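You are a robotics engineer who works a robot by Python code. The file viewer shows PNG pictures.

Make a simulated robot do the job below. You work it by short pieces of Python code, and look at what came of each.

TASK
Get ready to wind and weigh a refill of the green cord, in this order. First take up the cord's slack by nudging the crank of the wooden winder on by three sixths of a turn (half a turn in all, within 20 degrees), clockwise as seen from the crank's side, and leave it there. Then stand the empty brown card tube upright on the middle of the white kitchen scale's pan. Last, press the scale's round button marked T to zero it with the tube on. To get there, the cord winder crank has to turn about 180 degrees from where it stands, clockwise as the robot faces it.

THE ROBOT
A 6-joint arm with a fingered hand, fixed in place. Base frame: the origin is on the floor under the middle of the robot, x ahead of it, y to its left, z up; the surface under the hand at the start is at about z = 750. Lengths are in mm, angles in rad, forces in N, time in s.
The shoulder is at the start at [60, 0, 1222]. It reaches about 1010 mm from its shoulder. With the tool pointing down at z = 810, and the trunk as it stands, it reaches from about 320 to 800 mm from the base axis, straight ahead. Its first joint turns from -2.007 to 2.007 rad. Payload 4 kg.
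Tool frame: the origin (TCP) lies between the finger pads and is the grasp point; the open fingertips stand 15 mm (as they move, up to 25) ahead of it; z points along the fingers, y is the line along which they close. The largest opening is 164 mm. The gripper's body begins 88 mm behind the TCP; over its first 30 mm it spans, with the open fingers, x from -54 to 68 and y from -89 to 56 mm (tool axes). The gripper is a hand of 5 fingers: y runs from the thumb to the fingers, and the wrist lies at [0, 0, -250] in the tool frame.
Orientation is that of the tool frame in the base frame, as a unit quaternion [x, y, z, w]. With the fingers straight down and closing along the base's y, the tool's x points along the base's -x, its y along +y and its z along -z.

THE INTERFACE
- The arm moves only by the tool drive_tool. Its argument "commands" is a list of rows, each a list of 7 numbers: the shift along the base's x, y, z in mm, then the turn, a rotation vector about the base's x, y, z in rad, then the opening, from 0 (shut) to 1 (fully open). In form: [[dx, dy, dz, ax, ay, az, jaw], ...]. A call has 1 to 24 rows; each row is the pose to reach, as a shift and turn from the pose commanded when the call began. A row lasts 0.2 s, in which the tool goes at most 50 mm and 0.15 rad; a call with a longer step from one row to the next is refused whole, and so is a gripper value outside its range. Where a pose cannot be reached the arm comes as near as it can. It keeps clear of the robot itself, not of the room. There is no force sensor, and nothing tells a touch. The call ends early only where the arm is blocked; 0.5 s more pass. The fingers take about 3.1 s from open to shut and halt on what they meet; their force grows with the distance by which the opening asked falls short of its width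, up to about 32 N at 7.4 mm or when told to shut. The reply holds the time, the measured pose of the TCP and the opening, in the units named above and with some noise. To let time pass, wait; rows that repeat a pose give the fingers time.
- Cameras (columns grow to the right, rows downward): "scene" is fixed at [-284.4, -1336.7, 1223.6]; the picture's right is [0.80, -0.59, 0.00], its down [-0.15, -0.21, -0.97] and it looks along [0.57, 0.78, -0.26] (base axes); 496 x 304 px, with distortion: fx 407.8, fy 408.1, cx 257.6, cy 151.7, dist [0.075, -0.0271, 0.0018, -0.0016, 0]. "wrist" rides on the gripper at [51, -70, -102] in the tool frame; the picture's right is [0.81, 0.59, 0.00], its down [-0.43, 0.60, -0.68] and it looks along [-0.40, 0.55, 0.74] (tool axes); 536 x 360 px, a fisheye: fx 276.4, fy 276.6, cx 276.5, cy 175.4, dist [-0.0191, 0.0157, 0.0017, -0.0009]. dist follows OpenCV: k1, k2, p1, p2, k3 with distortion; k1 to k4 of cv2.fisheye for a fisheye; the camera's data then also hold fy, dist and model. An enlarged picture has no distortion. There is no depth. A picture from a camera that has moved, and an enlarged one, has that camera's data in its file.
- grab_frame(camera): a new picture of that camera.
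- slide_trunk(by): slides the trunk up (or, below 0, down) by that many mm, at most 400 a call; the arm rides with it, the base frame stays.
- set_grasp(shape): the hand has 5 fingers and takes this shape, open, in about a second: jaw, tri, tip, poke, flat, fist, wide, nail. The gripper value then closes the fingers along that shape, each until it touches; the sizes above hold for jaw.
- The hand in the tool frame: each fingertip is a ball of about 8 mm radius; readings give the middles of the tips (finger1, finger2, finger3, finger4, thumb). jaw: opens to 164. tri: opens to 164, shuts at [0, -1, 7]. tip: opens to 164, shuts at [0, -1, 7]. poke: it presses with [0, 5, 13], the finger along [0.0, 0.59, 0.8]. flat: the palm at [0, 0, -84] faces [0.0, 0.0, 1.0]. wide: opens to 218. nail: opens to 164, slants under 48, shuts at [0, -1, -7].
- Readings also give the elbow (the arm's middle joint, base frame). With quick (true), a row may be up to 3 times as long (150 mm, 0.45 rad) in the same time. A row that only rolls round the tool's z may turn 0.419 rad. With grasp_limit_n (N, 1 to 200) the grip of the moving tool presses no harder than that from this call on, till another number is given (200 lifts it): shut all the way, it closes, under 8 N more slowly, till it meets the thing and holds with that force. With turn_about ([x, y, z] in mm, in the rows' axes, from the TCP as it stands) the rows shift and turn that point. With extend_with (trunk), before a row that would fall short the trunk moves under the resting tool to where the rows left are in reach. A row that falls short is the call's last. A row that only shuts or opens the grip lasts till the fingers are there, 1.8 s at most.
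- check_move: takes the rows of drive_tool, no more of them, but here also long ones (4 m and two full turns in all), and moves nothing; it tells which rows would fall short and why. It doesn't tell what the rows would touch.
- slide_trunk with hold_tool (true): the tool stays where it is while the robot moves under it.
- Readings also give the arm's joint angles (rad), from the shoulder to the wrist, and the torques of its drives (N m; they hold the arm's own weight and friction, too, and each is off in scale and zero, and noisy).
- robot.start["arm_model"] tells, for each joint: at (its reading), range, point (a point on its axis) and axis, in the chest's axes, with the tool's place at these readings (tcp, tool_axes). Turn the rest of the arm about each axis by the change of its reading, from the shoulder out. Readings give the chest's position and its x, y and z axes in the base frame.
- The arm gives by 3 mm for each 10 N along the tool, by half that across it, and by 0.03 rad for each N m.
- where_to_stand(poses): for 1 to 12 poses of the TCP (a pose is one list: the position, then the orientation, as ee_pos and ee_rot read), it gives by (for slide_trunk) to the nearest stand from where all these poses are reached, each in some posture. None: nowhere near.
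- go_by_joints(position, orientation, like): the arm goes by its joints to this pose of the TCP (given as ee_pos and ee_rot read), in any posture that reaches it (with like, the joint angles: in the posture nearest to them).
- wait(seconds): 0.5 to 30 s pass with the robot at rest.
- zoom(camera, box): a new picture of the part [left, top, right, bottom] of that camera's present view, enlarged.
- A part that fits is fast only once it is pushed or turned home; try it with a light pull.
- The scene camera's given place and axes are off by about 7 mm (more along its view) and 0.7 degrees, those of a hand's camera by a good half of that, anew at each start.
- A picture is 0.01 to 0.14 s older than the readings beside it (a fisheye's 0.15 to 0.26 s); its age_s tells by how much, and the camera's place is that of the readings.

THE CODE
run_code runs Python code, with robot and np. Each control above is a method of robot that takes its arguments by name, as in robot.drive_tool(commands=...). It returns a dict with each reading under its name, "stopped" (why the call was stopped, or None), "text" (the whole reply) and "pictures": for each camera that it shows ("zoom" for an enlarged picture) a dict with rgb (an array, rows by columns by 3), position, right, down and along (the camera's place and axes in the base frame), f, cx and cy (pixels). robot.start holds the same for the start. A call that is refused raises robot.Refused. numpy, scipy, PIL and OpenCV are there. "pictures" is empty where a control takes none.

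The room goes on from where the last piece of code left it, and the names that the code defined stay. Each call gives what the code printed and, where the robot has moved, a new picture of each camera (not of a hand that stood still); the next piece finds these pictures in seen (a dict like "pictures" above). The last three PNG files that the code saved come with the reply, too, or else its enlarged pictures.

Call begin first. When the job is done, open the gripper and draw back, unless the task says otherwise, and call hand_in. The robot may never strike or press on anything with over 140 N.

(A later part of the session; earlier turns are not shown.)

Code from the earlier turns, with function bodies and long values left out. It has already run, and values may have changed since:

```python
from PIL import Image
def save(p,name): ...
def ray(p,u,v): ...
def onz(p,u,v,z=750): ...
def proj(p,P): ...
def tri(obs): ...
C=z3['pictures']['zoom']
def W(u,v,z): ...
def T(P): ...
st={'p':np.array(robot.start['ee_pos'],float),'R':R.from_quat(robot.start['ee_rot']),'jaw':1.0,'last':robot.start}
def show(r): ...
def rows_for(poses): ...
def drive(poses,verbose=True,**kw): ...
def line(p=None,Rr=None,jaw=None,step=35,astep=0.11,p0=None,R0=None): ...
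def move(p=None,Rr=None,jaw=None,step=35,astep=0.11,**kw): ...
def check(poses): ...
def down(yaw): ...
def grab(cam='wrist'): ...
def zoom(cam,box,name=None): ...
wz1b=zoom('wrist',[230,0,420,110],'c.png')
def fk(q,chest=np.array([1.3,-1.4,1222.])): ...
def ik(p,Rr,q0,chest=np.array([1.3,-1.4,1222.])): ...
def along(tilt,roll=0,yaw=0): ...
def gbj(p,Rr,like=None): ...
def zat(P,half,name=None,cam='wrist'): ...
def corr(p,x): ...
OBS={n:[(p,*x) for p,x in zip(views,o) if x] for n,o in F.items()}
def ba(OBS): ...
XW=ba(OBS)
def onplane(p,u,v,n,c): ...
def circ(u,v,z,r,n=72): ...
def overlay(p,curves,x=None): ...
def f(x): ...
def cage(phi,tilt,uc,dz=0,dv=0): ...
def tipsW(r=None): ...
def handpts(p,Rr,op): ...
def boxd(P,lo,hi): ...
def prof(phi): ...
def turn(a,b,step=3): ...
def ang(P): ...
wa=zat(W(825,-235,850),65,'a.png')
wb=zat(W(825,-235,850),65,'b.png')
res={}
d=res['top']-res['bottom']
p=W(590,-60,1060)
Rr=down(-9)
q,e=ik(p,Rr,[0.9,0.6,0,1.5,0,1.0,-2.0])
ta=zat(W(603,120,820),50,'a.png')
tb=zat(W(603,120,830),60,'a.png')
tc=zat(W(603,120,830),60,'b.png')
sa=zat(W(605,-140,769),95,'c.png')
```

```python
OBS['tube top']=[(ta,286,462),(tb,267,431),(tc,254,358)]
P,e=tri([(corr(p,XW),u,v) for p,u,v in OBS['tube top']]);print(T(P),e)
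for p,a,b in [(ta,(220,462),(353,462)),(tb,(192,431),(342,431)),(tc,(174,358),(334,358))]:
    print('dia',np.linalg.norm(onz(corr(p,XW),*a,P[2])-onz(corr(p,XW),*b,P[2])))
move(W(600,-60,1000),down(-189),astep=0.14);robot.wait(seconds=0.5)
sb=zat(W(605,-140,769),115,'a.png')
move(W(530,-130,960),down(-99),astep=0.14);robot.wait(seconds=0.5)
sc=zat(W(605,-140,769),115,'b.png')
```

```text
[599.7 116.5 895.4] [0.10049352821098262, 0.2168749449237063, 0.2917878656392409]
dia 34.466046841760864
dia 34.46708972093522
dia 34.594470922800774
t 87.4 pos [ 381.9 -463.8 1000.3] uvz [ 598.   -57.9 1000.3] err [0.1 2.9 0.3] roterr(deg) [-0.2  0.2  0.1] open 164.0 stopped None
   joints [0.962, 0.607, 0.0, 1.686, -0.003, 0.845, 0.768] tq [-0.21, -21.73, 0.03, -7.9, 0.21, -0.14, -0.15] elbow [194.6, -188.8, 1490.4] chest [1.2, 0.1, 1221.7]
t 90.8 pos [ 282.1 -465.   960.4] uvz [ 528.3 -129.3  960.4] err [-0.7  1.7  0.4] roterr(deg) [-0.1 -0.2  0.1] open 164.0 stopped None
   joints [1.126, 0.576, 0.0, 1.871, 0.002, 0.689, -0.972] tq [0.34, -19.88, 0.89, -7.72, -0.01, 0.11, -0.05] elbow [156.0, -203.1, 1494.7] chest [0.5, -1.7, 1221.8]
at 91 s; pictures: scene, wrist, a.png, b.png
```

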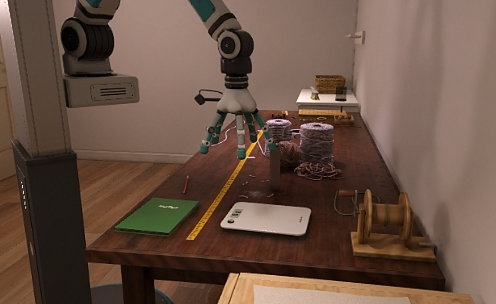

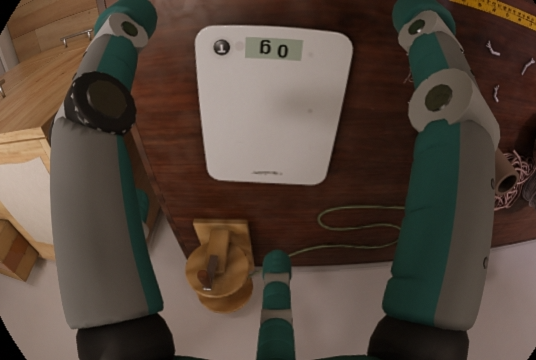

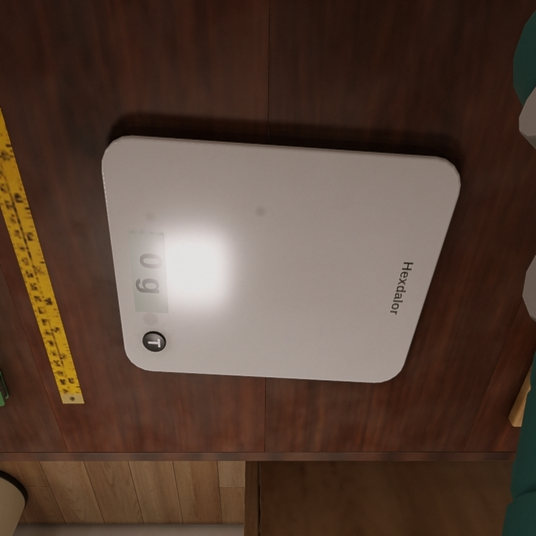

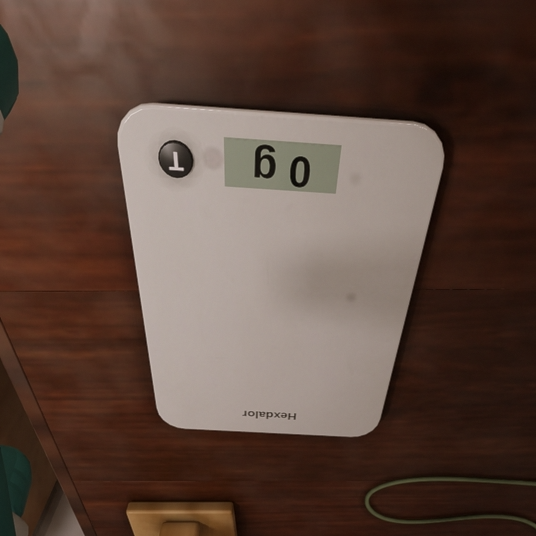

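```python
OBS['T']=[(sa,165,293),(sb,154,341),(sc,176,159)]
OBS['spot']=[(sa,308,221),(sb,261,211),(sc,351,297),(wz1b,322,178)]
OBS['disp1']=[(sa,190,273),(sb,167,313),(sc,225,186),(wz1b,200,17)]
OBS['disp2']=[(sa,207,211),(sc,336,194),(wz1b,321,25)]
OBS['disp3']=[(sa,155,264),(sc,224,137)]
OBS['disp4']=[(sa,169,201),(sc,341,145)]
OBS['logo']=[(sa,423,309),(sb,401,288),(sc,269,415),(wz1b,211,357)]
XW2=ba(OBS)
for p,pts in [(sc,[(119,150),(155,405),(185,429),(350,436),(381,415),(443,175),(410,121),(150,104)]),(sb,[(103,170),(124,348),(145,371),(380,382),(405,362),(461,188),(435,155),(130,136)])]:
    print(np.array([T(onz(corr(p,XW2),*uv,769)) for uv in pts]))
bz=zat(W(515,-195,770),30,'a.png')
```

```text
cam [ 1.3 -5.3  4.5] [-0.06, -0.57, 0.67]
crank top [ 824.5 -235.9  842.7] [2.  0.6 0.4 0.7 0.7 1.3]  raw [ 824.  -235.8  845.3] [6.3 5.5 3.6 3.6 5.9 5.7]
tip [ 788.  -235.3  788.7] [2.3 0.5 0.2 0.9 0.7 0.7]  raw [ 785.9 -235.3  792.7] [6.7 5.4 3.4 4.3 6.  5.4]
base L [ 823.8 -283.5  760.2] [1.  0.9 1.2 0.7 0.6 1.8]  raw [ 822.2 -283.3  764.7] [4.3 5.4 2.5 3.9 5.1 3.3]
base R [ 825.7 -186.3  757.4] [0.7 1.1 1.8 1.3 1.1]  raw [ 824.3 -185.8  760.9] [4.3 3.8 1.5 3.1 6.2]
tube top [600. 117. 895.] [0.3 0.5 0.7]  raw [598.7 117.  903.3] [1.7 0.8 1.9]
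T [ 521.4 -188.4  769. ] [0.4 0.8 0.4]  raw [ 524.1 -189.3  776. ] [2.4 1.2 1.2]
spot [602.8 -91.6 768.8] [0.4 0.4 0.9 0.7]  raw [603.4 -91.6 775.6] [2.9 0.7 0.3 2.1]
disp1 [ 535.1 -163.6  768.9] [1.2 1.2 1.1 0.7]  raw [ 536.8 -164.7  775.6] [3.7 1.4 0.4 2. ]
disp2 [ 540.1 -104.1  768.7] [0.3 0.9 0.8]  raw [ 541.  -105.   775.2] [2.6 0.3 2.4]
disp3 [ 512.2 -163.1  767.5] [0.2 0.2]  raw [ 515.  -164.2  773.9] [1.9 1.9]
disp4 [ 516.4 -103.5  768.2] [0. 0.]  raw [ 518.3 -104.5  774.9] [1.7 1.7]
logo [ 700.9 -146.6  769.2] [0.6 0.9 1.3 0.5]  raw [ 702.5 -145.   775.6] [2.7 1.1 0.4 1.9]
[[ 516.8 -217.3  769. ]
 [ 690.7 -232.1  769. ]
 [ 715.9 -213.5  769. ]
 [ 725.6  -84.7  769. ]
 [ 703.4  -62.7  769. ]
 [ 531.5  -48.8  769. ]
 [ 505.9  -70.   769. ]
 [ 496.6 -197.3  769. ]]
[[ 508.4  -65.7  769. ]
 [ 497.1 -193.6  769. ]
 [ 509.7 -215.9  769. ]
 [ 698.4 -230.3  769. ]
 [ 714.9 -210.5  769. ]
 [ 724.4  -79.5  769. ]
 [ 704.4  -60.6  769. ]
 [ 527.7  -47.7  769. ]]
at 91 s; pictures: a.png
```

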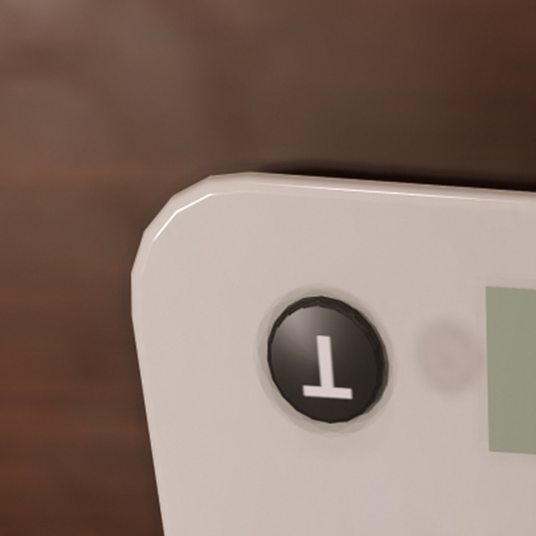

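```python
XW=XW2
for p,uv in [(ta,(294,108)),(tb,(262,114)),(tc,(255,129))]:
    o,d=ray(corr(p,XW),*uv);c=W(600,117,0)
    h=d[:2]/np.linalg.norm(d[:2]);dist=(c[:2]-o[:2])@h-17.2
    print('bottom z',o[2]+d[2]/np.linalg.norm(d[:2])*dist)
move(W(540,-100,990),jaw=0.45)
move(W(600,117,990))
r=move(W(600,117,925),step=15);robot.wait(seconds=0.5)
print(tipsW(),r['fingertips'])
g=zat(W(600,117,895),80,'a.png')
Image.fromarray(overlay(g,[np.array([W(600+17.2*np.cos(a),117+17.2*np.sin(a),895) for a in np.linspace(0,6.29,50)])],XW)).save('a.png')
s=zoom('scene',[230,90,330,210],'b.png')
```

```text
bottom z 750.9467165217649
bottom z 751.3339572963373
bottom z 761.7428853496874
t 92.1 pos [ 313.3 -451.1  989.5] uvz [540.5 -97.4 989.5] err [ 2.2  1.4 -0.5] roterr(deg) [-0.2 -0.1  0.1] open 137.6 stopped None
   joints [1.059, 0.522, 0.0, 1.864, -0.002, 0.75, -0.899] tq [0.25, -19.66, 0.82, -8.19, 0.17, 0.06, -0.16] elbow [163.9, -183.3, 1509.3] chest [0.7, -1.5, 1221.8]
t 94.3 pos [ 508.3 -341.9  990. ] uvz [601.2 117.7 990. ] err [ 1.3 -0.4  0. ] roterr(deg) [-0.2 -0.1 -0.1] open 73.9 stopped None
   joints [0.651, 0.625, 0.0, 1.689, -0.003, 0.826, -0.49] tq [0.35, -22.09, 0.08, -8.37, 0.2, -0.08, -0.14] elbow [249.6, -142.7, 1486.8] chest [1.5, -0.8, 1220.9]
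t 95.7 pos [ 508.9 -341.3  923.7] uvz [601.2 118.5 923.7] err [ 1.9  0.2 -1.3] roterr(deg) [-0.1 -0.1  0.1] open 73.9 stopped None
   joints [0.651, 0.742, 0.0, 1.684, -0.002, 0.712, -0.492] tq [0.45, -24.08, 0.66, -7.48, 0.1, -0.18, -0.1] elbow [273.7, -161.7, 1456.0] chest [2.0, -0.9, 1220.9]
[[565.7 144.8 917.7]
 [614.3 161.3 916.4]
 [645.2 118.9 917.6]
 [614.3  76.7 918.2]
 [564.6  92.3 917.2]] [[42.1, -13.2, 5.9], [26.9, 35.8, 7.3], [-25.6, 35.8, 6.2], [-41.5, -14.0, 5.5], [0.3, -45.0, 6.4]]
at 96 s; pictures: scene, wrist, a.png, b.png
```

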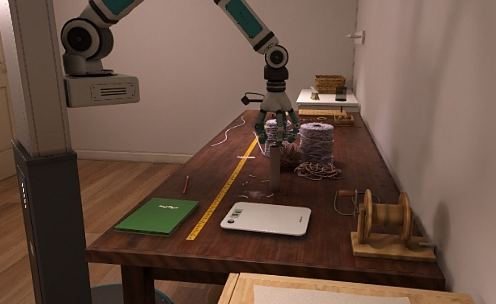

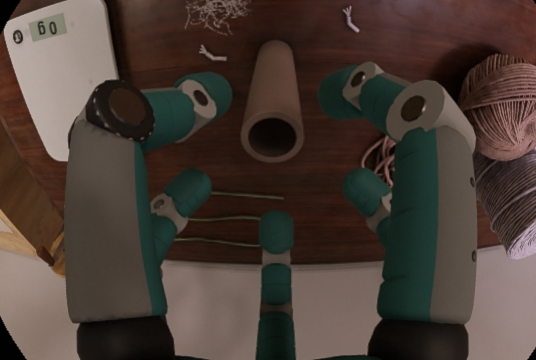

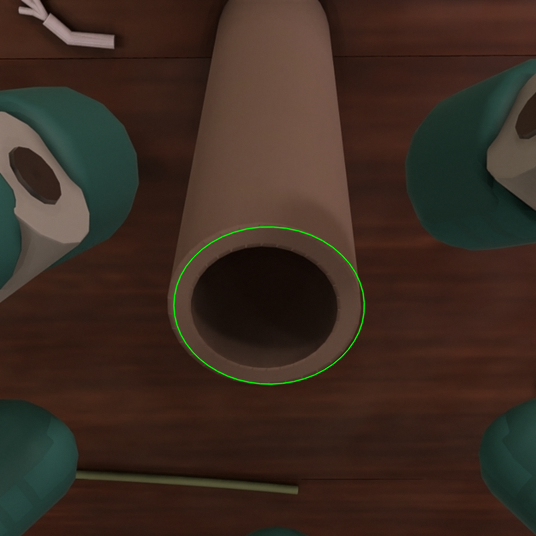

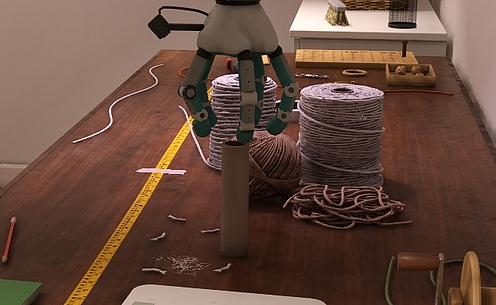

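```python
r=move(W(599.3,115.5,877),step=10)
r=drive([(st['p'],st['R'],0.31)]*2,grasp_limit_n=6);print(r['fingertips'])
g0=grab()
r=drive([(st['p'],st['R'],j) for j in (0.28,0.25,0.22,0.19,0.1,0.0,0.0)]);print(r['fingertips']);print(tipsW())
g=zoom('wrist',[176,80,376,280],'a.png')
s=zoom('scene',[230,100,330,210],'b.png')
```

```text
t 97.6 pos [ 506.8 -343.1  876.3] uvz [601.  115.8 876.3] err [ 1.4 -1.  -0.7] roterr(deg) [-0.1 -0.1  0.1] open 73.9 stopped None
   joints [0.654, 0.836, 0.0, 1.667, -0.002, 0.635, -0.494] tq [-0.21, -24.13, 0.4, -7.07, 0.22, -0.09, -0.17] elbow [289.1, -174.5, 1433.1] chest [2.0, -0.9, 1220.9]
t 99.0 pos [ 506.6 -343.   876.5] uvz [600.8 115.7 876.5] err [ 1.2 -0.9 -0.5] roterr(deg) [-0.2 -0.1  0.1] open 51.7 stopped None
   joints [0.654, 0.836, 0.0, 1.669, -0.002, 0.635, -0.494] tq [-0.29, -23.5, 0.26, -7.1, 0.2, 0.05, -0.11] elbow [289.1, -174.5, 1433.1] chest [1.9, -0.8, 1220.9]
[[30.8, -10.9, 5.9], [18.5, 25.0, 6.1], [-18.9, 25.7, 6.2], [-31.0, -10.2, 6.2], [0.4, -33.2, 6.3]]
t 102.0 pos [ 506.6 -343.   876.4] uvz [600.8 115.7 876.4] err [ 1.2 -0.9 -0.6] roterr(deg) [-0.1 -0.1  0.1] open 36.4 stopped None
   joints [0.654, 0.836, 0.0, 1.669, -0.002, 0.634, -0.494] tq [-0.05, -24.35, 1.12, -7.36, 0.13, 0.05, -0.09] elbow [289.1, -174.5, 1433.1] chest [1.9, -0.8, 1220.9]
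[[22.9, -7.1, 4.8], [14.1, 17.5, 5.2], [-13.2, 18.0, 4.9], [-21.1, -6.6, 5.4], [0.1, -23.0, 4.9]]
[[581.5 130.  871.6]
 [606.6 137.4 871.2]
 [623.1 115.6 871.5]
 [607.9  94.7 871. ]
 [582.1 102.2 871.5]]
at 102 s; pictures: scene, wrist, a.png, b.png
```

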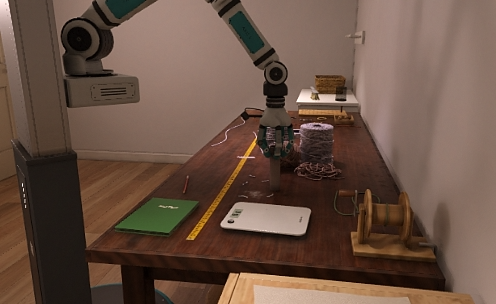

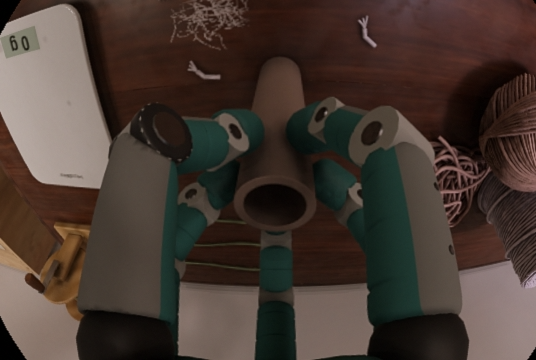

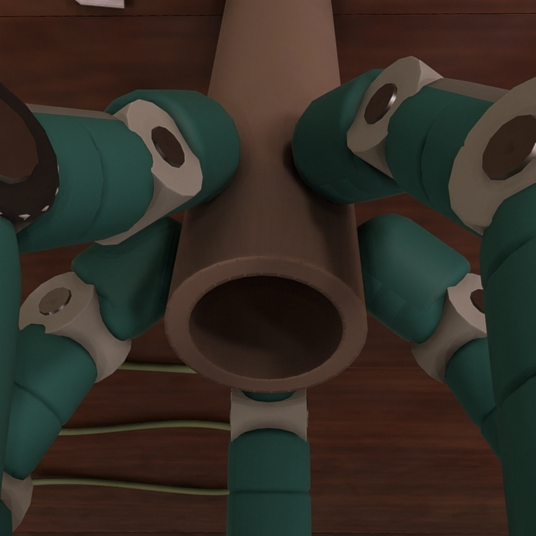

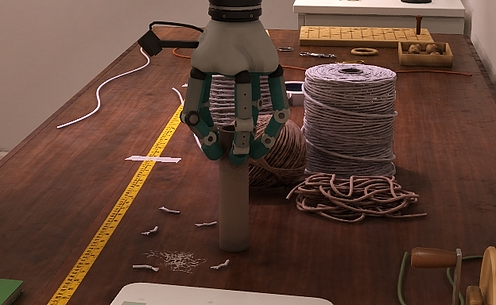

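```python
gA=grab();gAz=zoom('wrist',[186,40,366,240])
zgrip=st['last']['ee_pos'][2]
r=move(st['p']+[0,0,55],step=8);robot.wait(seconds=0.5)
gB=zoom('wrist',[186,40,366,240])
Image.fromarray(np.hstack([gAz['rgb'],gB['rgb']])).save('a.png')
s=zoom('scene',[230,90,330,210],'b.png')
```

```text
t 103.8 pos [ 504.8 -340.6  933.6] uvz [597.8 116.1 933.6] err [-0.6  1.5  1.6] roterr(deg) [-0.2 -0.1  0.1] open 36.4 stopped None
   joints [0.653, 0.719, 0.0, 1.702, -0.002, 0.717, -0.494] tq [1.31, -23.15, 0.09, -7.53, 0.32, 0.15, -0.15] elbow [267.6, -158.6, 1463.9] chest [1.8, -0.7, 1220.9]
at 104 s; pictures: scene, wrist, a.png, b.png
```

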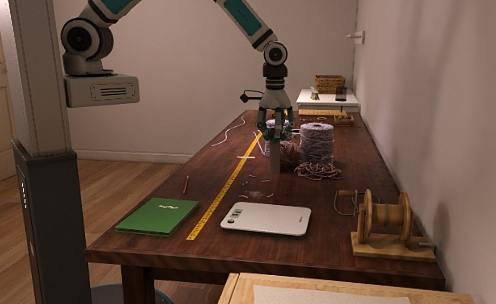

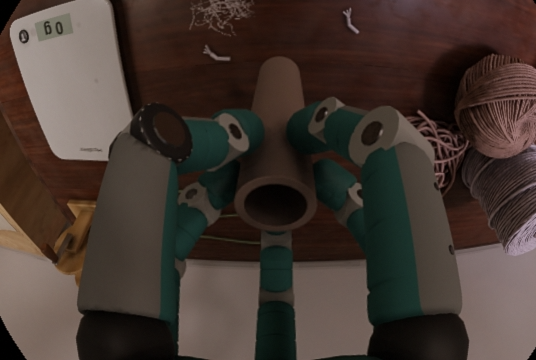

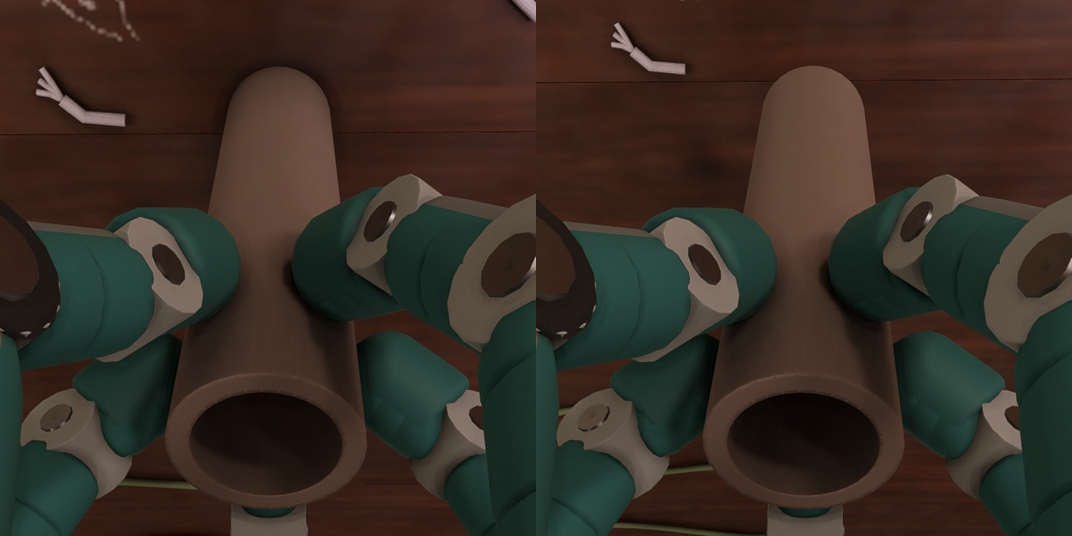

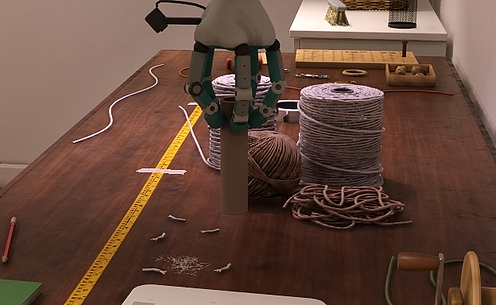

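```python
move(W(616,-140,932),step=20)
r=move(W(616,-140,902),step=6);robot.wait(seconds=0.5)
s=zoom('scene',[215,165,320,245],'a.png')
g=zoom('wrist',[176,0,376,200],'b.png')
```

```text
t 107.3 pos [ 336.7 -533.9  929.1] uvz [ 615.6 -139.4  929.1] err [ 0.1  0.7 -2.9] roterr(deg) [-0.1 -0.1 -0. ] open 35.5 stopped None
   joints [1.094, 0.813, 0.0, 1.532, 0.002, 0.794, -0.937] tq [-0.4, -25.65, 1.39, -8.07, 0.08, -0.02, -0.08] elbow [189.4, -250.9, 1436.8] chest [-0.3, -1.8, 1221.7]
t 108.8 pos [ 337.8 -534.5  901.2] uvz [ 616.8 -139.1  901.2] err [ 1.2  0.1 -0.8] roterr(deg) [-0.2  0.  -0. ] open 35.5 stopped None
   joints [1.091, 0.867, 0.0, 1.517, 0.0, 0.752, -0.934] tq [0.13, -24.96, 0.52, -8.31, 0.11, 0.07, -0.15] elbow [197.9, -260.7, 1419.0] chest [-0.2, -1.6, 1221.7]
at 109 s; pictures: scene, wrist, a.png, b.png
```

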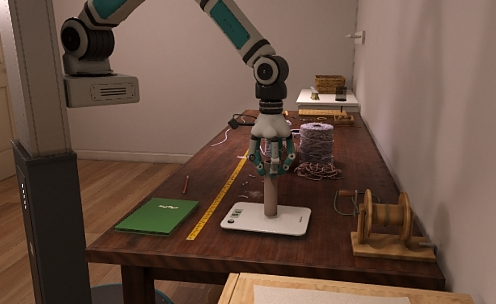

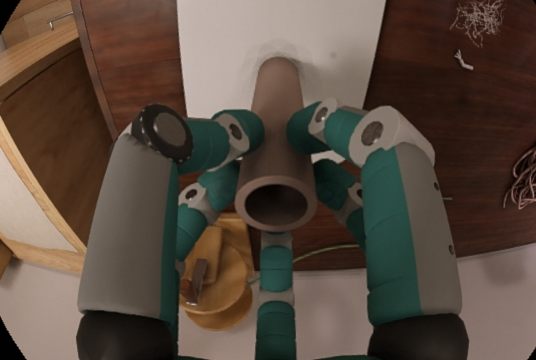

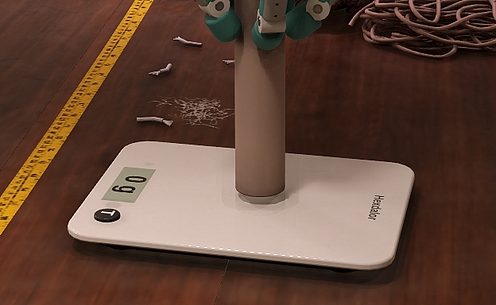

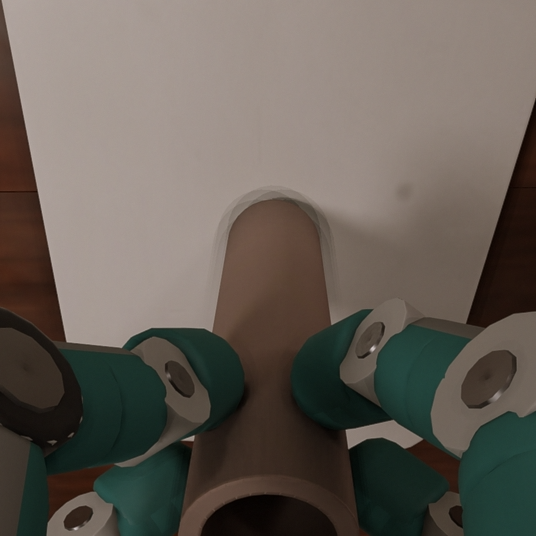

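```python
ims=[]
for z in (898,896.5,895.3):
    r=move(W(616,-140,z),step=1.5);robot.wait(seconds=0.6)
    ims.append(zoom('scene',[220,192,290,230])['rgb'])
Image.fromarray(np.vstack(ims)).save('a.png')
```

```text
t 110.3 pos [ 336.8 -536.2  896.7] uvz [ 617.3 -141.   896.7] err [ 0.2 -1.6 -1.3] roterr(deg) [-0.2  0.  -0. ] open 35.5 stopped None
   joints [1.094, 0.878, 0.0, 1.515, 0.0, 0.747, -0.935] tq [0.5, -25.17, 1.08, -7.8, 0.09, -0.1, -0.16] elbow [198.4, -261.9, 1418.2] chest [-0.2, -1.6, 1221.7]
t 111.3 pos [ 336.7 -536.3  894.8] uvz [ 617.3 -141.1  894.8] err [ 0.1 -1.7 -1.7] roterr(deg) [-0.2  0.  -0. ] open 35.5 stopped None
   joints [1.094, 0.881, 0.0, 1.511, 0.0, 0.745, -0.935] tq [0.54, -25.31, 0.05, -8.51, 0.05, -0.12, -0.07] elbow [197.0, -265.6, 1416.5] chest [-0.2, -1.7, 1221.7]
t 112.4 pos [ 337.3 -535.3  894.2] uvz [ 617.  -140.   894.2] err [ 0.7 -0.7 -1.1] roterr(deg) [-0.2  0.  -0. ] open 35.7 stopped None
   joints [1.094, 0.88, 0.0, 1.517, 0.0, 0.742, -0.935] tq [0.46, -26.04, 0.45, -7.5, 0.11, -0.01, -0.1] elbow [197.0, -265.6, 1416.5] chest [-0.3, -1.6, 1221.7]
at 113 s; pictures: scene, wrist, a.png
```

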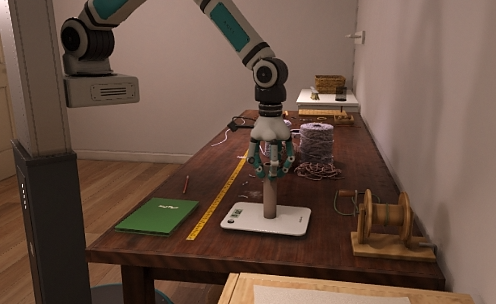

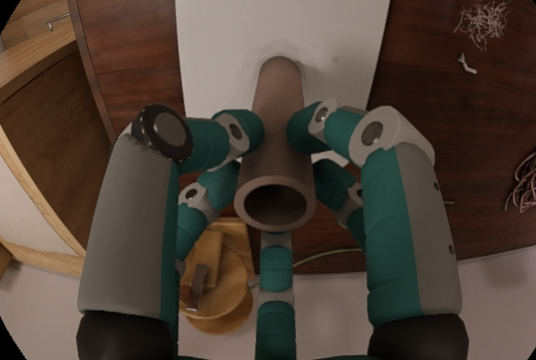

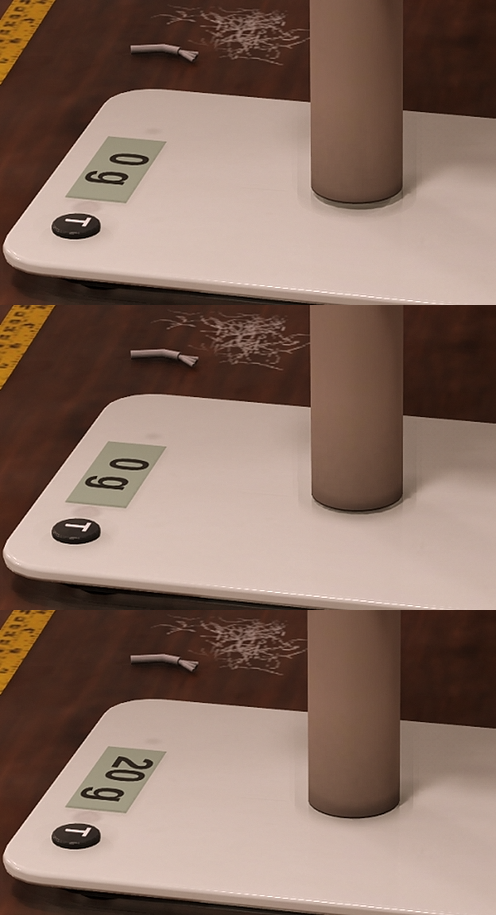

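```python
move(W(616,-140,894.8))
r=drive([(st['p'],st['R'],j) for j in (0.2,0.23,0.26,0.3,0.36,0.45,0.5,0.5)]);print(r['fingertips'])
s=zoom('scene',[215,140,320,245],'a.png')
r=move(W(616,-140,985),step=12);robot.wait(seconds=1)
s=zoom('scene',[215,150,320,245],'b.png')
g=zoom('wrist',[176,0,376,200],'c.png')
```

```text
t 113.3 pos [ 337.3 -535.4  894.2] uvz [ 617.1 -140.1  894.2] err [ 0.7 -0.8 -0.6] roterr(deg) [-0.2  0.  -0. ] open 35.7 stopped None
   joints [1.094, 0.881, 0.0, 1.517, 0.0, 0.742, -0.935] tq [0.14, -25.33, 0.05, -7.41, 0.18, -0.04, -0.04] elbow [197.0, -265.6, 1416.5] chest [-0.2, -1.7, 1221.7]
t 116.7 pos [ 336.6 -535.1  893.7] uvz [ 616.4 -140.4  893.7] err [ 0.  -0.5 -1.1] roterr(deg) [-0.2  0.  -0. ] open 81.9 stopped None
   joints [1.094, 0.883, 0.0, 1.515, 0.0, 0.742, -0.935] tq [-0.28, -24.81, 1.23, -8.09, 0.22, 0.04, -0.21] elbow [193.6, -265.2, 1415.5] chest [-0.2, -1.6, 1221.7]
[[45.7, -14.5, 5.9], [28.9, 39.3, 6.1], [-29.2, 39.6, 7.1], [-46.0, -14.8, 5.7], [-0.9, -47.9, 6.2]]
t 118.8 pos [ 334.2 -534.9  986.3] uvz [ 614.5 -141.9  986.3] err [-2.4 -0.3  1.3] roterr(deg) [-0.2  0.  -0. ] open 82.2 stopped None
   joints [1.096, 0.716, 0.0, 1.538, 0.0, 0.883, -0.937] tq [0.61, -24.19, 0.81, -9.26, 0.16, 0.09, -0.15] elbow [178.6, -232.8, 1465.7] chest [-0.4, -1.4, 1221.7]
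at 120 s; pictures: scene, wrist, a.png, b.png, c.png
```

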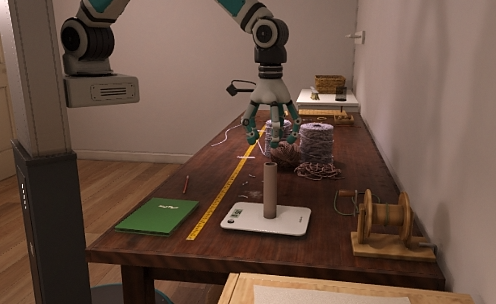

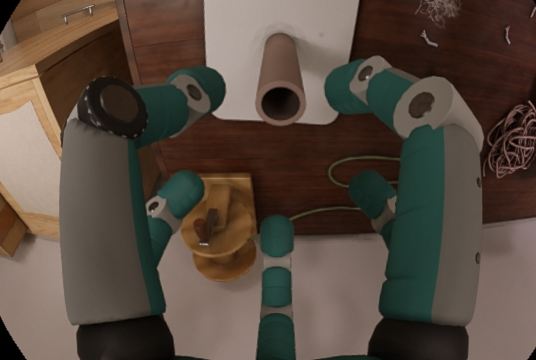

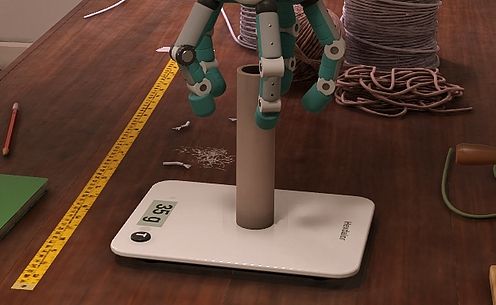

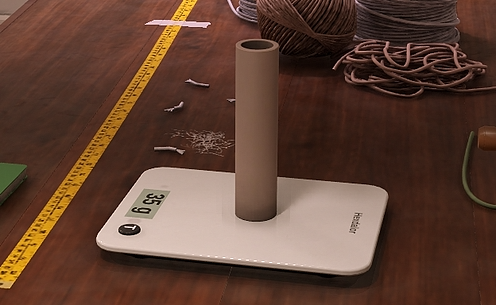

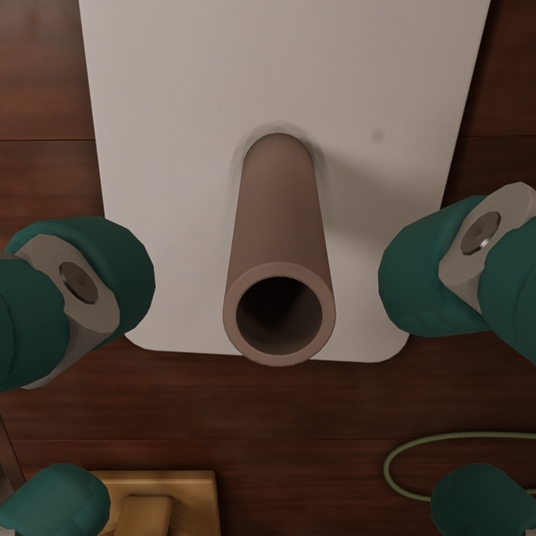

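```python
move(W(505,-195,990))
r=robot.set_grasp(shape='poke');st['jaw']=0.0;print(r['fingertips'],r['opening'])
Rp=down(-103)
BT=np.array([521.4,-188.4])
def pk(z,du=0,dv=0): return W(BT[0]+du,BT[1]+dv,z)-Rp.apply([0,5,13])
move(pk(930),Rp,grasp_limit_n=200)
r=move(pk(787),Rp,step=15);robot.wait(seconds=0.5);print(tipsW(),r['fingertips'])
s=zoom('scene',[195,150,305,245],'a.png')
g=zoom('wrist',[176,60,376,260],'b.png')
s2=zoom('scene',[205,190,265,235],'c.png')
```

```text
t 121.0 pos [ 218.4 -495.   993.7] uvz [ 504.4 -195.6  993.7] err [-0.8 -0.   3.7] roterr(deg) [-0.2 -0.1 -0. ] open 82.2 stopped None
   joints [1.26, 0.522, 0.0, 1.854, 0.003, 0.761, -1.105] tq [-0.2, -19.98, 1.13, -7.64, 0.19, -0.13, -0.1] elbow [126.1, -200.0, 1506.6] chest [-0.2, -1.0, 1221.3]
[[23.8, -8.0, -30.2], [14.9, 21.6, -30.2], [-16.1, 20.9, -31.4], [-24.8, -7.7, -30.3], [0.3, 3.2, 5.5]] 0.2
t 123.4 pos [ 233.2 -500.8  941.6] uvz [ 519.  -189.2  941.6] err [ 2.6 -0.  -1.4] roterr(deg) [0.6 0.2 0.2] open 0.2 stopped None
   joints [1.237, 0.644, 0.0, 1.81, -0.002, 0.696, -1.014] tq [1.04, -23.15, 0.67, -7.77, 0.21, -0.06, -0.19] elbow [138.1, -229.7, 1482.4] chest [1.0, -2.7, 1221.5]
t 125.7 pos [ 230.8 -498.9  798.8] uvz [ 516.  -189.6  798.8] err [ 0.2  1.9 -1.2] roterr(deg) [0.3 0.1 0.2] open 0.2 stopped None
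   joints [1.241, 0.955, 0.0, 1.719, 0.0, 0.473, -1.018] tq [0.34, -24.63, 0.72, -5.37, 0.04, -0.02, -0.09] elbow [156.9, -294.1, 1394.8] chest [0.7, -2.5, 1221.5]
[[ 495.4 -173.2  830.9]
 [ 526.2 -164.8  831.4]
 [ 543.6 -192.1  830.8]
 [ 523.4 -216.3  830.4]
 [ 516.4 -189.7  790.9]] [[25.0, -8.8, -31.9], [15.7, 21.8, -32.6], [-16.7, 21.9, -32.2], [-26.4, -8.1, -31.7], [-0.4, 0.3, 7.9]]
at 126 s; pictures: scene, wrist, a.png, b.png, c.png
```

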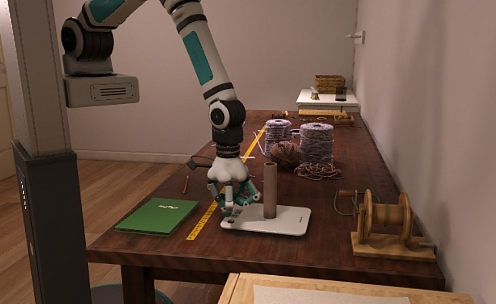

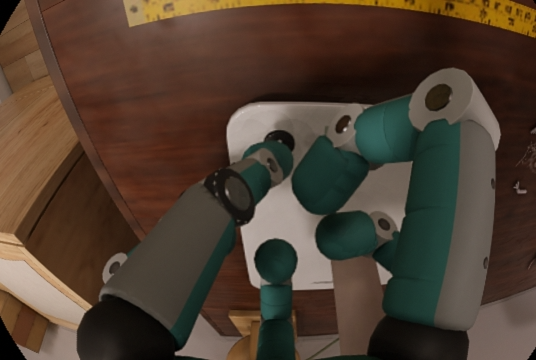

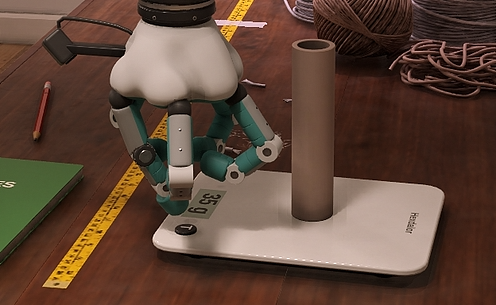

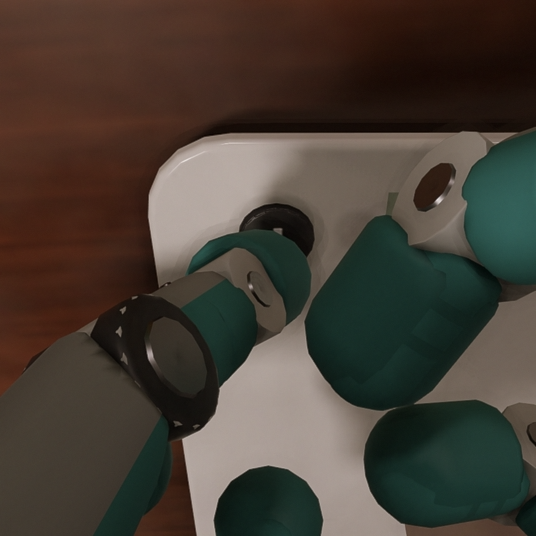

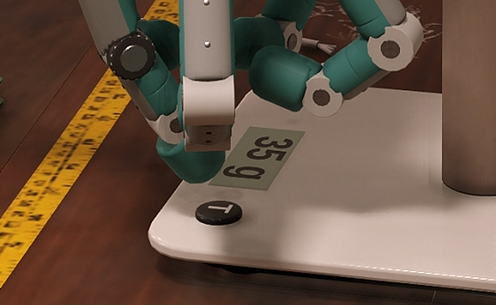

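```python
print(T(onz(corr(g,XW),277,231,771)),T(onz(corr(bz,XW),326,357,771.5)))
tp=tipsW()[4]
r=move(st['p']+W(521.4-tp[0],-188.4-tp[1],-7),step=3);robot.wait(seconds=0.5);r=robot.wait(seconds=0.5);print(tipsW(r)[4],r['fingertips'][4])
s2=zoom('scene',[205,195,265,235],'a.png')
g=zoom('wrist',[226,100,326,200],'b.png')
```

```text
[ 515.  -189.6  771. ] [ 520.4 -188.3  771.5]
t 127.1 pos [ 232.8 -503.7  792.2] uvz [ 520.8 -191.6  792.2] err [-2.3 -0.3 -0.8] roterr(deg) [0.3 0.1 0.2] open 0.2 stopped None
   joints [1.237, 0.977, 0.0, 1.691, -0.002, 0.476, -1.012] tq [0.1, -24.45, 0.68, -5.38, 0.13, -0.09, -0.03] elbow [163.5, -297.2, 1386.3] chest [0.7, -2.5, 1221.5]
[ 521.2 -191.7  784.5] [-0.4, 0.3, 7.9]
at 128 s; pictures: scene, wrist, a.png, b.png
```

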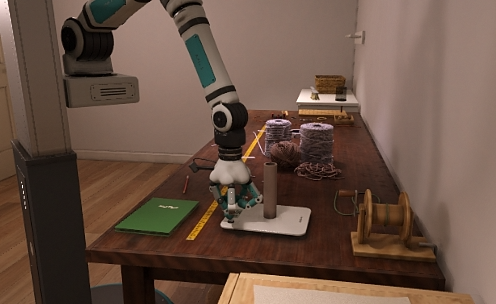

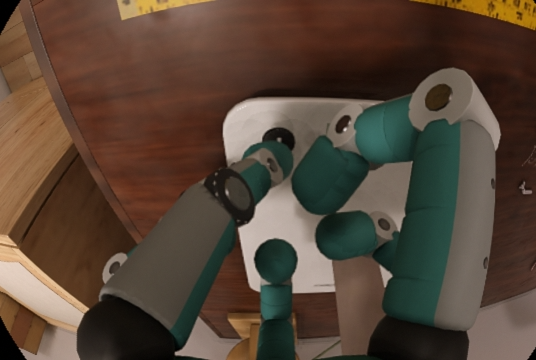

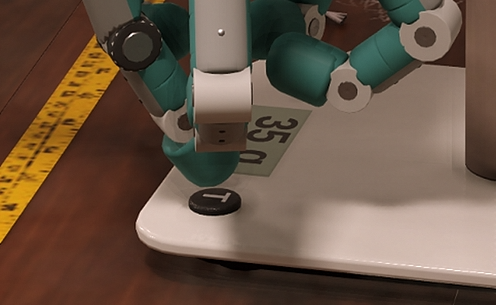

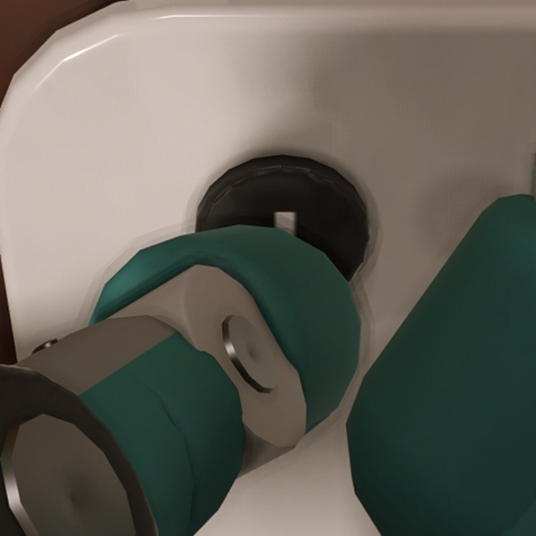

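```python
b=T(onz(corr(g,XW),285,243,772));print(b)
p0=st['p']+W(0.5,1.5,0)
ims=[]
for dz in (-3.5,-5.5,-7):
    r=move(p0+[0,0,dz],step=1.5);r=robot.wait(seconds=0.5);print(tipsW(r)[4],r['fingertips'][4],r['joint torques'])
    ims.append(zoom('scene',[210,200,260,232])['rgb'])
Image.fromarray(np.vstack(ims)).save('a.png')
```

```text
[ 517.5 -188.3  772. ]
t 129.1 pos [ 237.4 -503.3  789.8] uvz [ 523.8 -188.   789.8] err [ 0.9 -0.6  0.3] roterr(deg) [0.3 0.1 0.2] open 0.2 stopped None
   joints [1.232, 0.986, 0.0, 1.688, 0.0, 0.473, -1.009] tq [-0.03, -23.74, 0.6, -5.56, 0.01, 0.06, 0.04] elbow [167.1, -298.7, 1381.6] chest [0.7, -2.4, 1221.5]
[ 524.  -188.2  781.9] [-0.4, 0.3, 7.9] [-0.28, -24.84, 0.57, -5.51, 0.21, 0.02, -0.13]
t 130.4 pos [ 237.1 -502.3  786.8] uvz [ 522.8 -187.5  786.8] err [ 0.6  0.4 -0.7] roterr(deg) [0.3 0.1 0.2] open 0.2 stopped None
   joints [1.232, 0.991, 0.0, 1.686, 0.0, 0.469, -1.009] tq [0.18, -24.59, 0.8, -5.88, 0.23, 0.03, -0.09] elbow [164.0, -298.1, 1384.9] chest [0.6, -2.4, 1221.5]
[ 523.3 -187.8  779. ] [-0.4, 0.3, 7.9] [0.3, -24.58, 0.48, -5.75, 0.11, 0.03, -0.02]
t 131.3 pos [ 236.6 -501.3  786.7] uvz [ 521.8 -187.2  786.7] err [0.1 1.4 0.7] roterr(deg) [0.3 0.1 0.2] open 0.2 stopped None
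   joints [1.232, 0.991, 0.0, 1.686, 0.0, 0.468, -1.009] tq [0.2, -24.05, 1.02, -5.82, 0.17, -0.02, -0.2] elbow [163.0, -296.7, 1383.9] chest [0.6, -2.4, 1221.5]
[ 523.1 -188.   777.5] [-0.4, 0.3, 7.9] [-0.23, -23.91, 0.37, -5.83, 0.16, -0.06, -0.16]
at 132 s; pictures: scene, wrist, a.png
```

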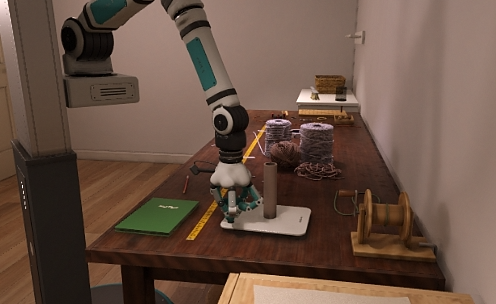

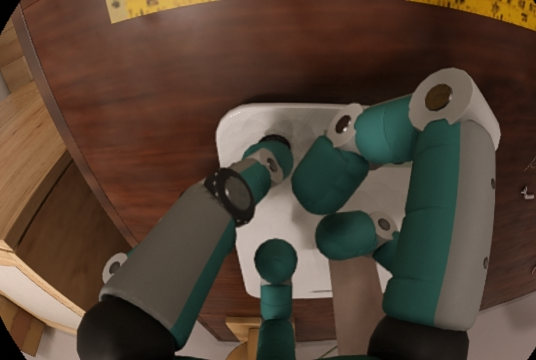

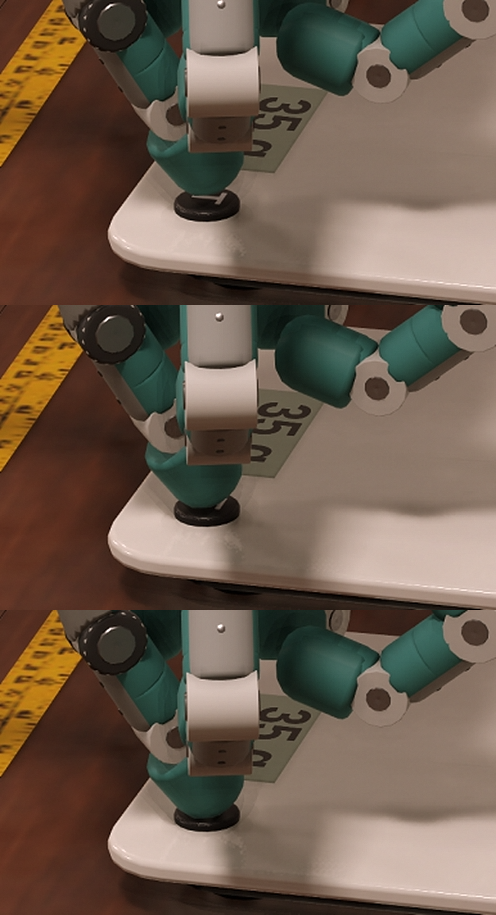

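```python
ims=[]
for dz in (-8.5,-10):
    r=move(p0+W(-1,0,dz),step=1.5);r=robot.wait(seconds=0.5);print(tipsW(r)[4],r['fingertips'][4],r['joint torques'])
    ims.append(zoom('scene',[210,200,260,232])['rgb'])
Image.fromarray(np.vstack(ims)).save('a.png')
```

```text
t 132.4 pos [ 235.7 -502.   784.8] uvz [ 521.6 -188.3  784.8] err [-0.1 -0.   0.3] roterr(deg) [0.3 0.1 0.2] open 0.2 stopped None
   joints [1.234, 0.995, 0.0, 1.684, 0.0, 0.466, -1.011] tq [0.34, -23.46, 0.88, -5.94, 0.15, 0.01, -0.18] elbow [164.2, -300.6, 1380.1] chest [0.6, -2.3, 1221.5]
[ 522.3 -187.2  778.3] [0.5, 1.3, 6.4] [0.08, -24.32, 0.47, -4.95, 0.18, 0.16, -0.13]
t 133.6 pos [ 235.  -502.7  783.3] uvz [ 521.6 -189.3  783.3] err [-0.8 -0.7  0.3] roterr(deg) [0.3 0.1 0.2] open 0.2 stopped None
   joints [1.236, 1.002, 0.0, 1.679, 0.0, 0.466, -1.012] tq [-0.1, -23.12, 1.02, -4.93, 0.11, -0.24, -0.11] elbow [166.6, -299.2, 1381.7] chest [-0.4, -1.4, 1221.5]
[ 523.  -188.6  776.3] [-0.1, 1.3, 7.4] [0.38, -23.48, 1.03, -6.2, 0.09, -0.22, -0.07]
at 134 s; pictures: scene, wrist, a.png
```

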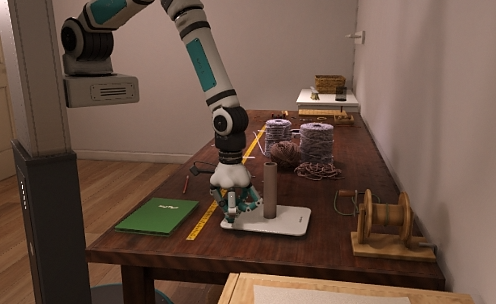

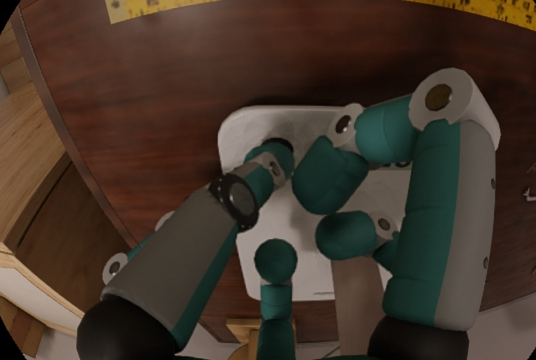

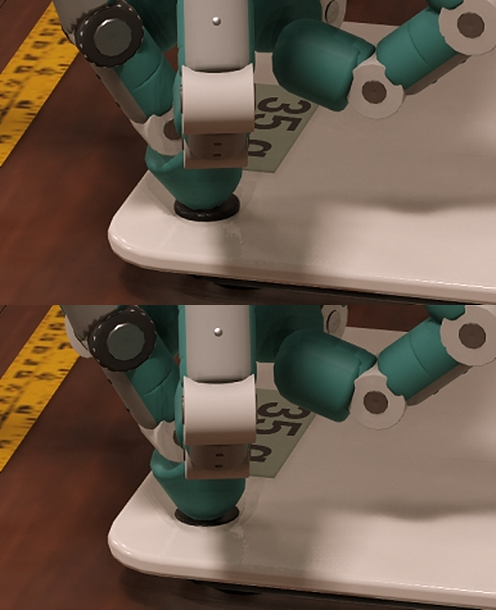

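```python
ims=[]
r=move(p0+W(-1.5,0,-11.5),step=1.5);r=robot.wait(seconds=0.5);print(tipsW(r)[4],r['fingertips'][4],r['joint torques'])
ims.append(zoom('scene',[210,200,260,232])['rgb'])
r=move(p0+W(-1.5,0,25),step=6);robot.wait(seconds=2)
ims.append(zoom('scene',[210,200,260,232])['rgb'])
Image.fromarray(np.vstack(ims)).save('a.png')
```

```text
t 134.9 pos [ 233.8 -502.3  782.8] uvz [ 520.5 -189.9  782.8] err [-1.6 -0.7  1.3] roterr(deg) [0.3 0.1 0.2] open 0.2 stopped None
   joints [1.236, 1.0, 0.0, 1.684, 0.0, 0.461, -1.012] tq [0.53, -22.16, 0.97, -4.18, 0.13, 0.36, -0.09] elbow [165.5, -299.6, 1379.3] chest [-0.4, -1.5, 1221.5]
[ 521.3 -189.4  776.5] [-0.1, 0.8, 6.5] [0.99, -21.1, 0.72, -4.13, 0.14, 0.39, -0.07]
t 137.2 pos [ 234.9 -501.3  816.5] uvz [ 520.6 -188.4  816.5] err [-0.5  0.3 -1.5] roterr(deg) [0.3 0.1 0.2] open 0.2 stopped None
   joints [1.236, 0.918, 0.0, 1.724, 0.0, 0.503, -1.012] tq [0.32, -23.75, 0.71, -6.13, 0.24, 0.12, -0.13] elbow [158.9, -289.8, 1404.8] chest [-0.5, -1.6, 1221.5]
at 139 s; pictures: scene, wrist, a.png
```

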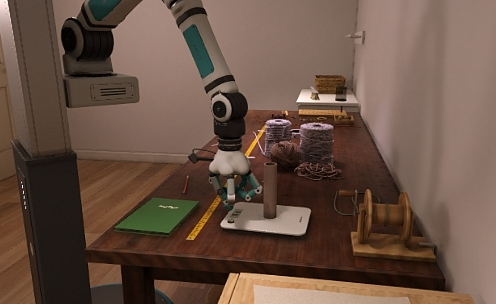

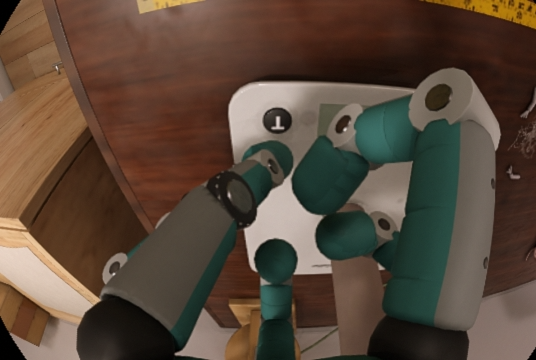

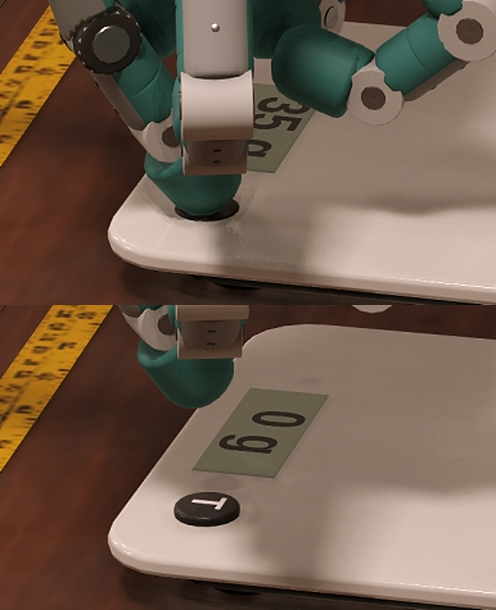

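```python
move(st['p']+W(-30,0,60),step=15)
move(W(490,-170,1060),down(-99))
r=robot.set_grasp(shape='jaw');st['jaw']=1.0
r=robot.wait(seconds=3);show(r)
f1=zat(W(611,-140,800),85,'a.png')
f2=zat(W(825,-235,850),35,'b.png')
now=zoom('scene',[80,80,460,304])
Image.fromarray(np.vstack([C['rgb'],now['rgb']])).save('c.png')
```

```text
t 140.7 pos [ 214.9 -479.4  878.2] uvz [ 490.9 -187.   878.2] err [0.7 1.  0.2] roterr(deg) [0.3 0.1 0.2] open 0.2 stopped None
   joints [1.26, 0.735, 0.0, 1.874, 0.0, 0.536, -1.037] tq [-0.14, -21.47, 0.66, -6.68, 0.02, 0.0, -0.02] elbow [139.1, -254.6, 1458.5] chest [-0.5, -1.5, 1221.5]
t 142.6 pos [ 223.7 -468.5 1059. ] uvz [ 489.5 -173.1 1059. ] err [-2.6 -1.8 -1. ] roterr(deg) [-0.1  0.2 -0. ] open 0.2 stopped None
   joints [1.232, 0.356, 0.0, 1.911, -0.003, 0.873, -1.072] tq [-0.1, -17.5, 0.75, -8.65, 0.12, 0.05, -0.11] elbow [114.5, -152.8, 1540.0] chest [-0.6, -1.2, 1221.5]
t 146.7 pos [ 224.2 -467.4 1059.3] uvz [ 489.  -172.  1059.3] err [-2.1 -0.7 -0.7] roterr(deg) [-0.1  0.2 -0.1] open 163.1 stopped None
   joints [1.232, 0.354, 0.0, 1.913, -0.003, 0.873, -1.072] tq [0.33, -17.88, 1.04, -8.44, 0.05, 0.07, -0.1] elbow [114.5, -152.8, 1540.0] chest [-0.6, -1.0, 1221.5]
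at 147 s; pictures: scene, wrist, a.png, b.png, c.png
```

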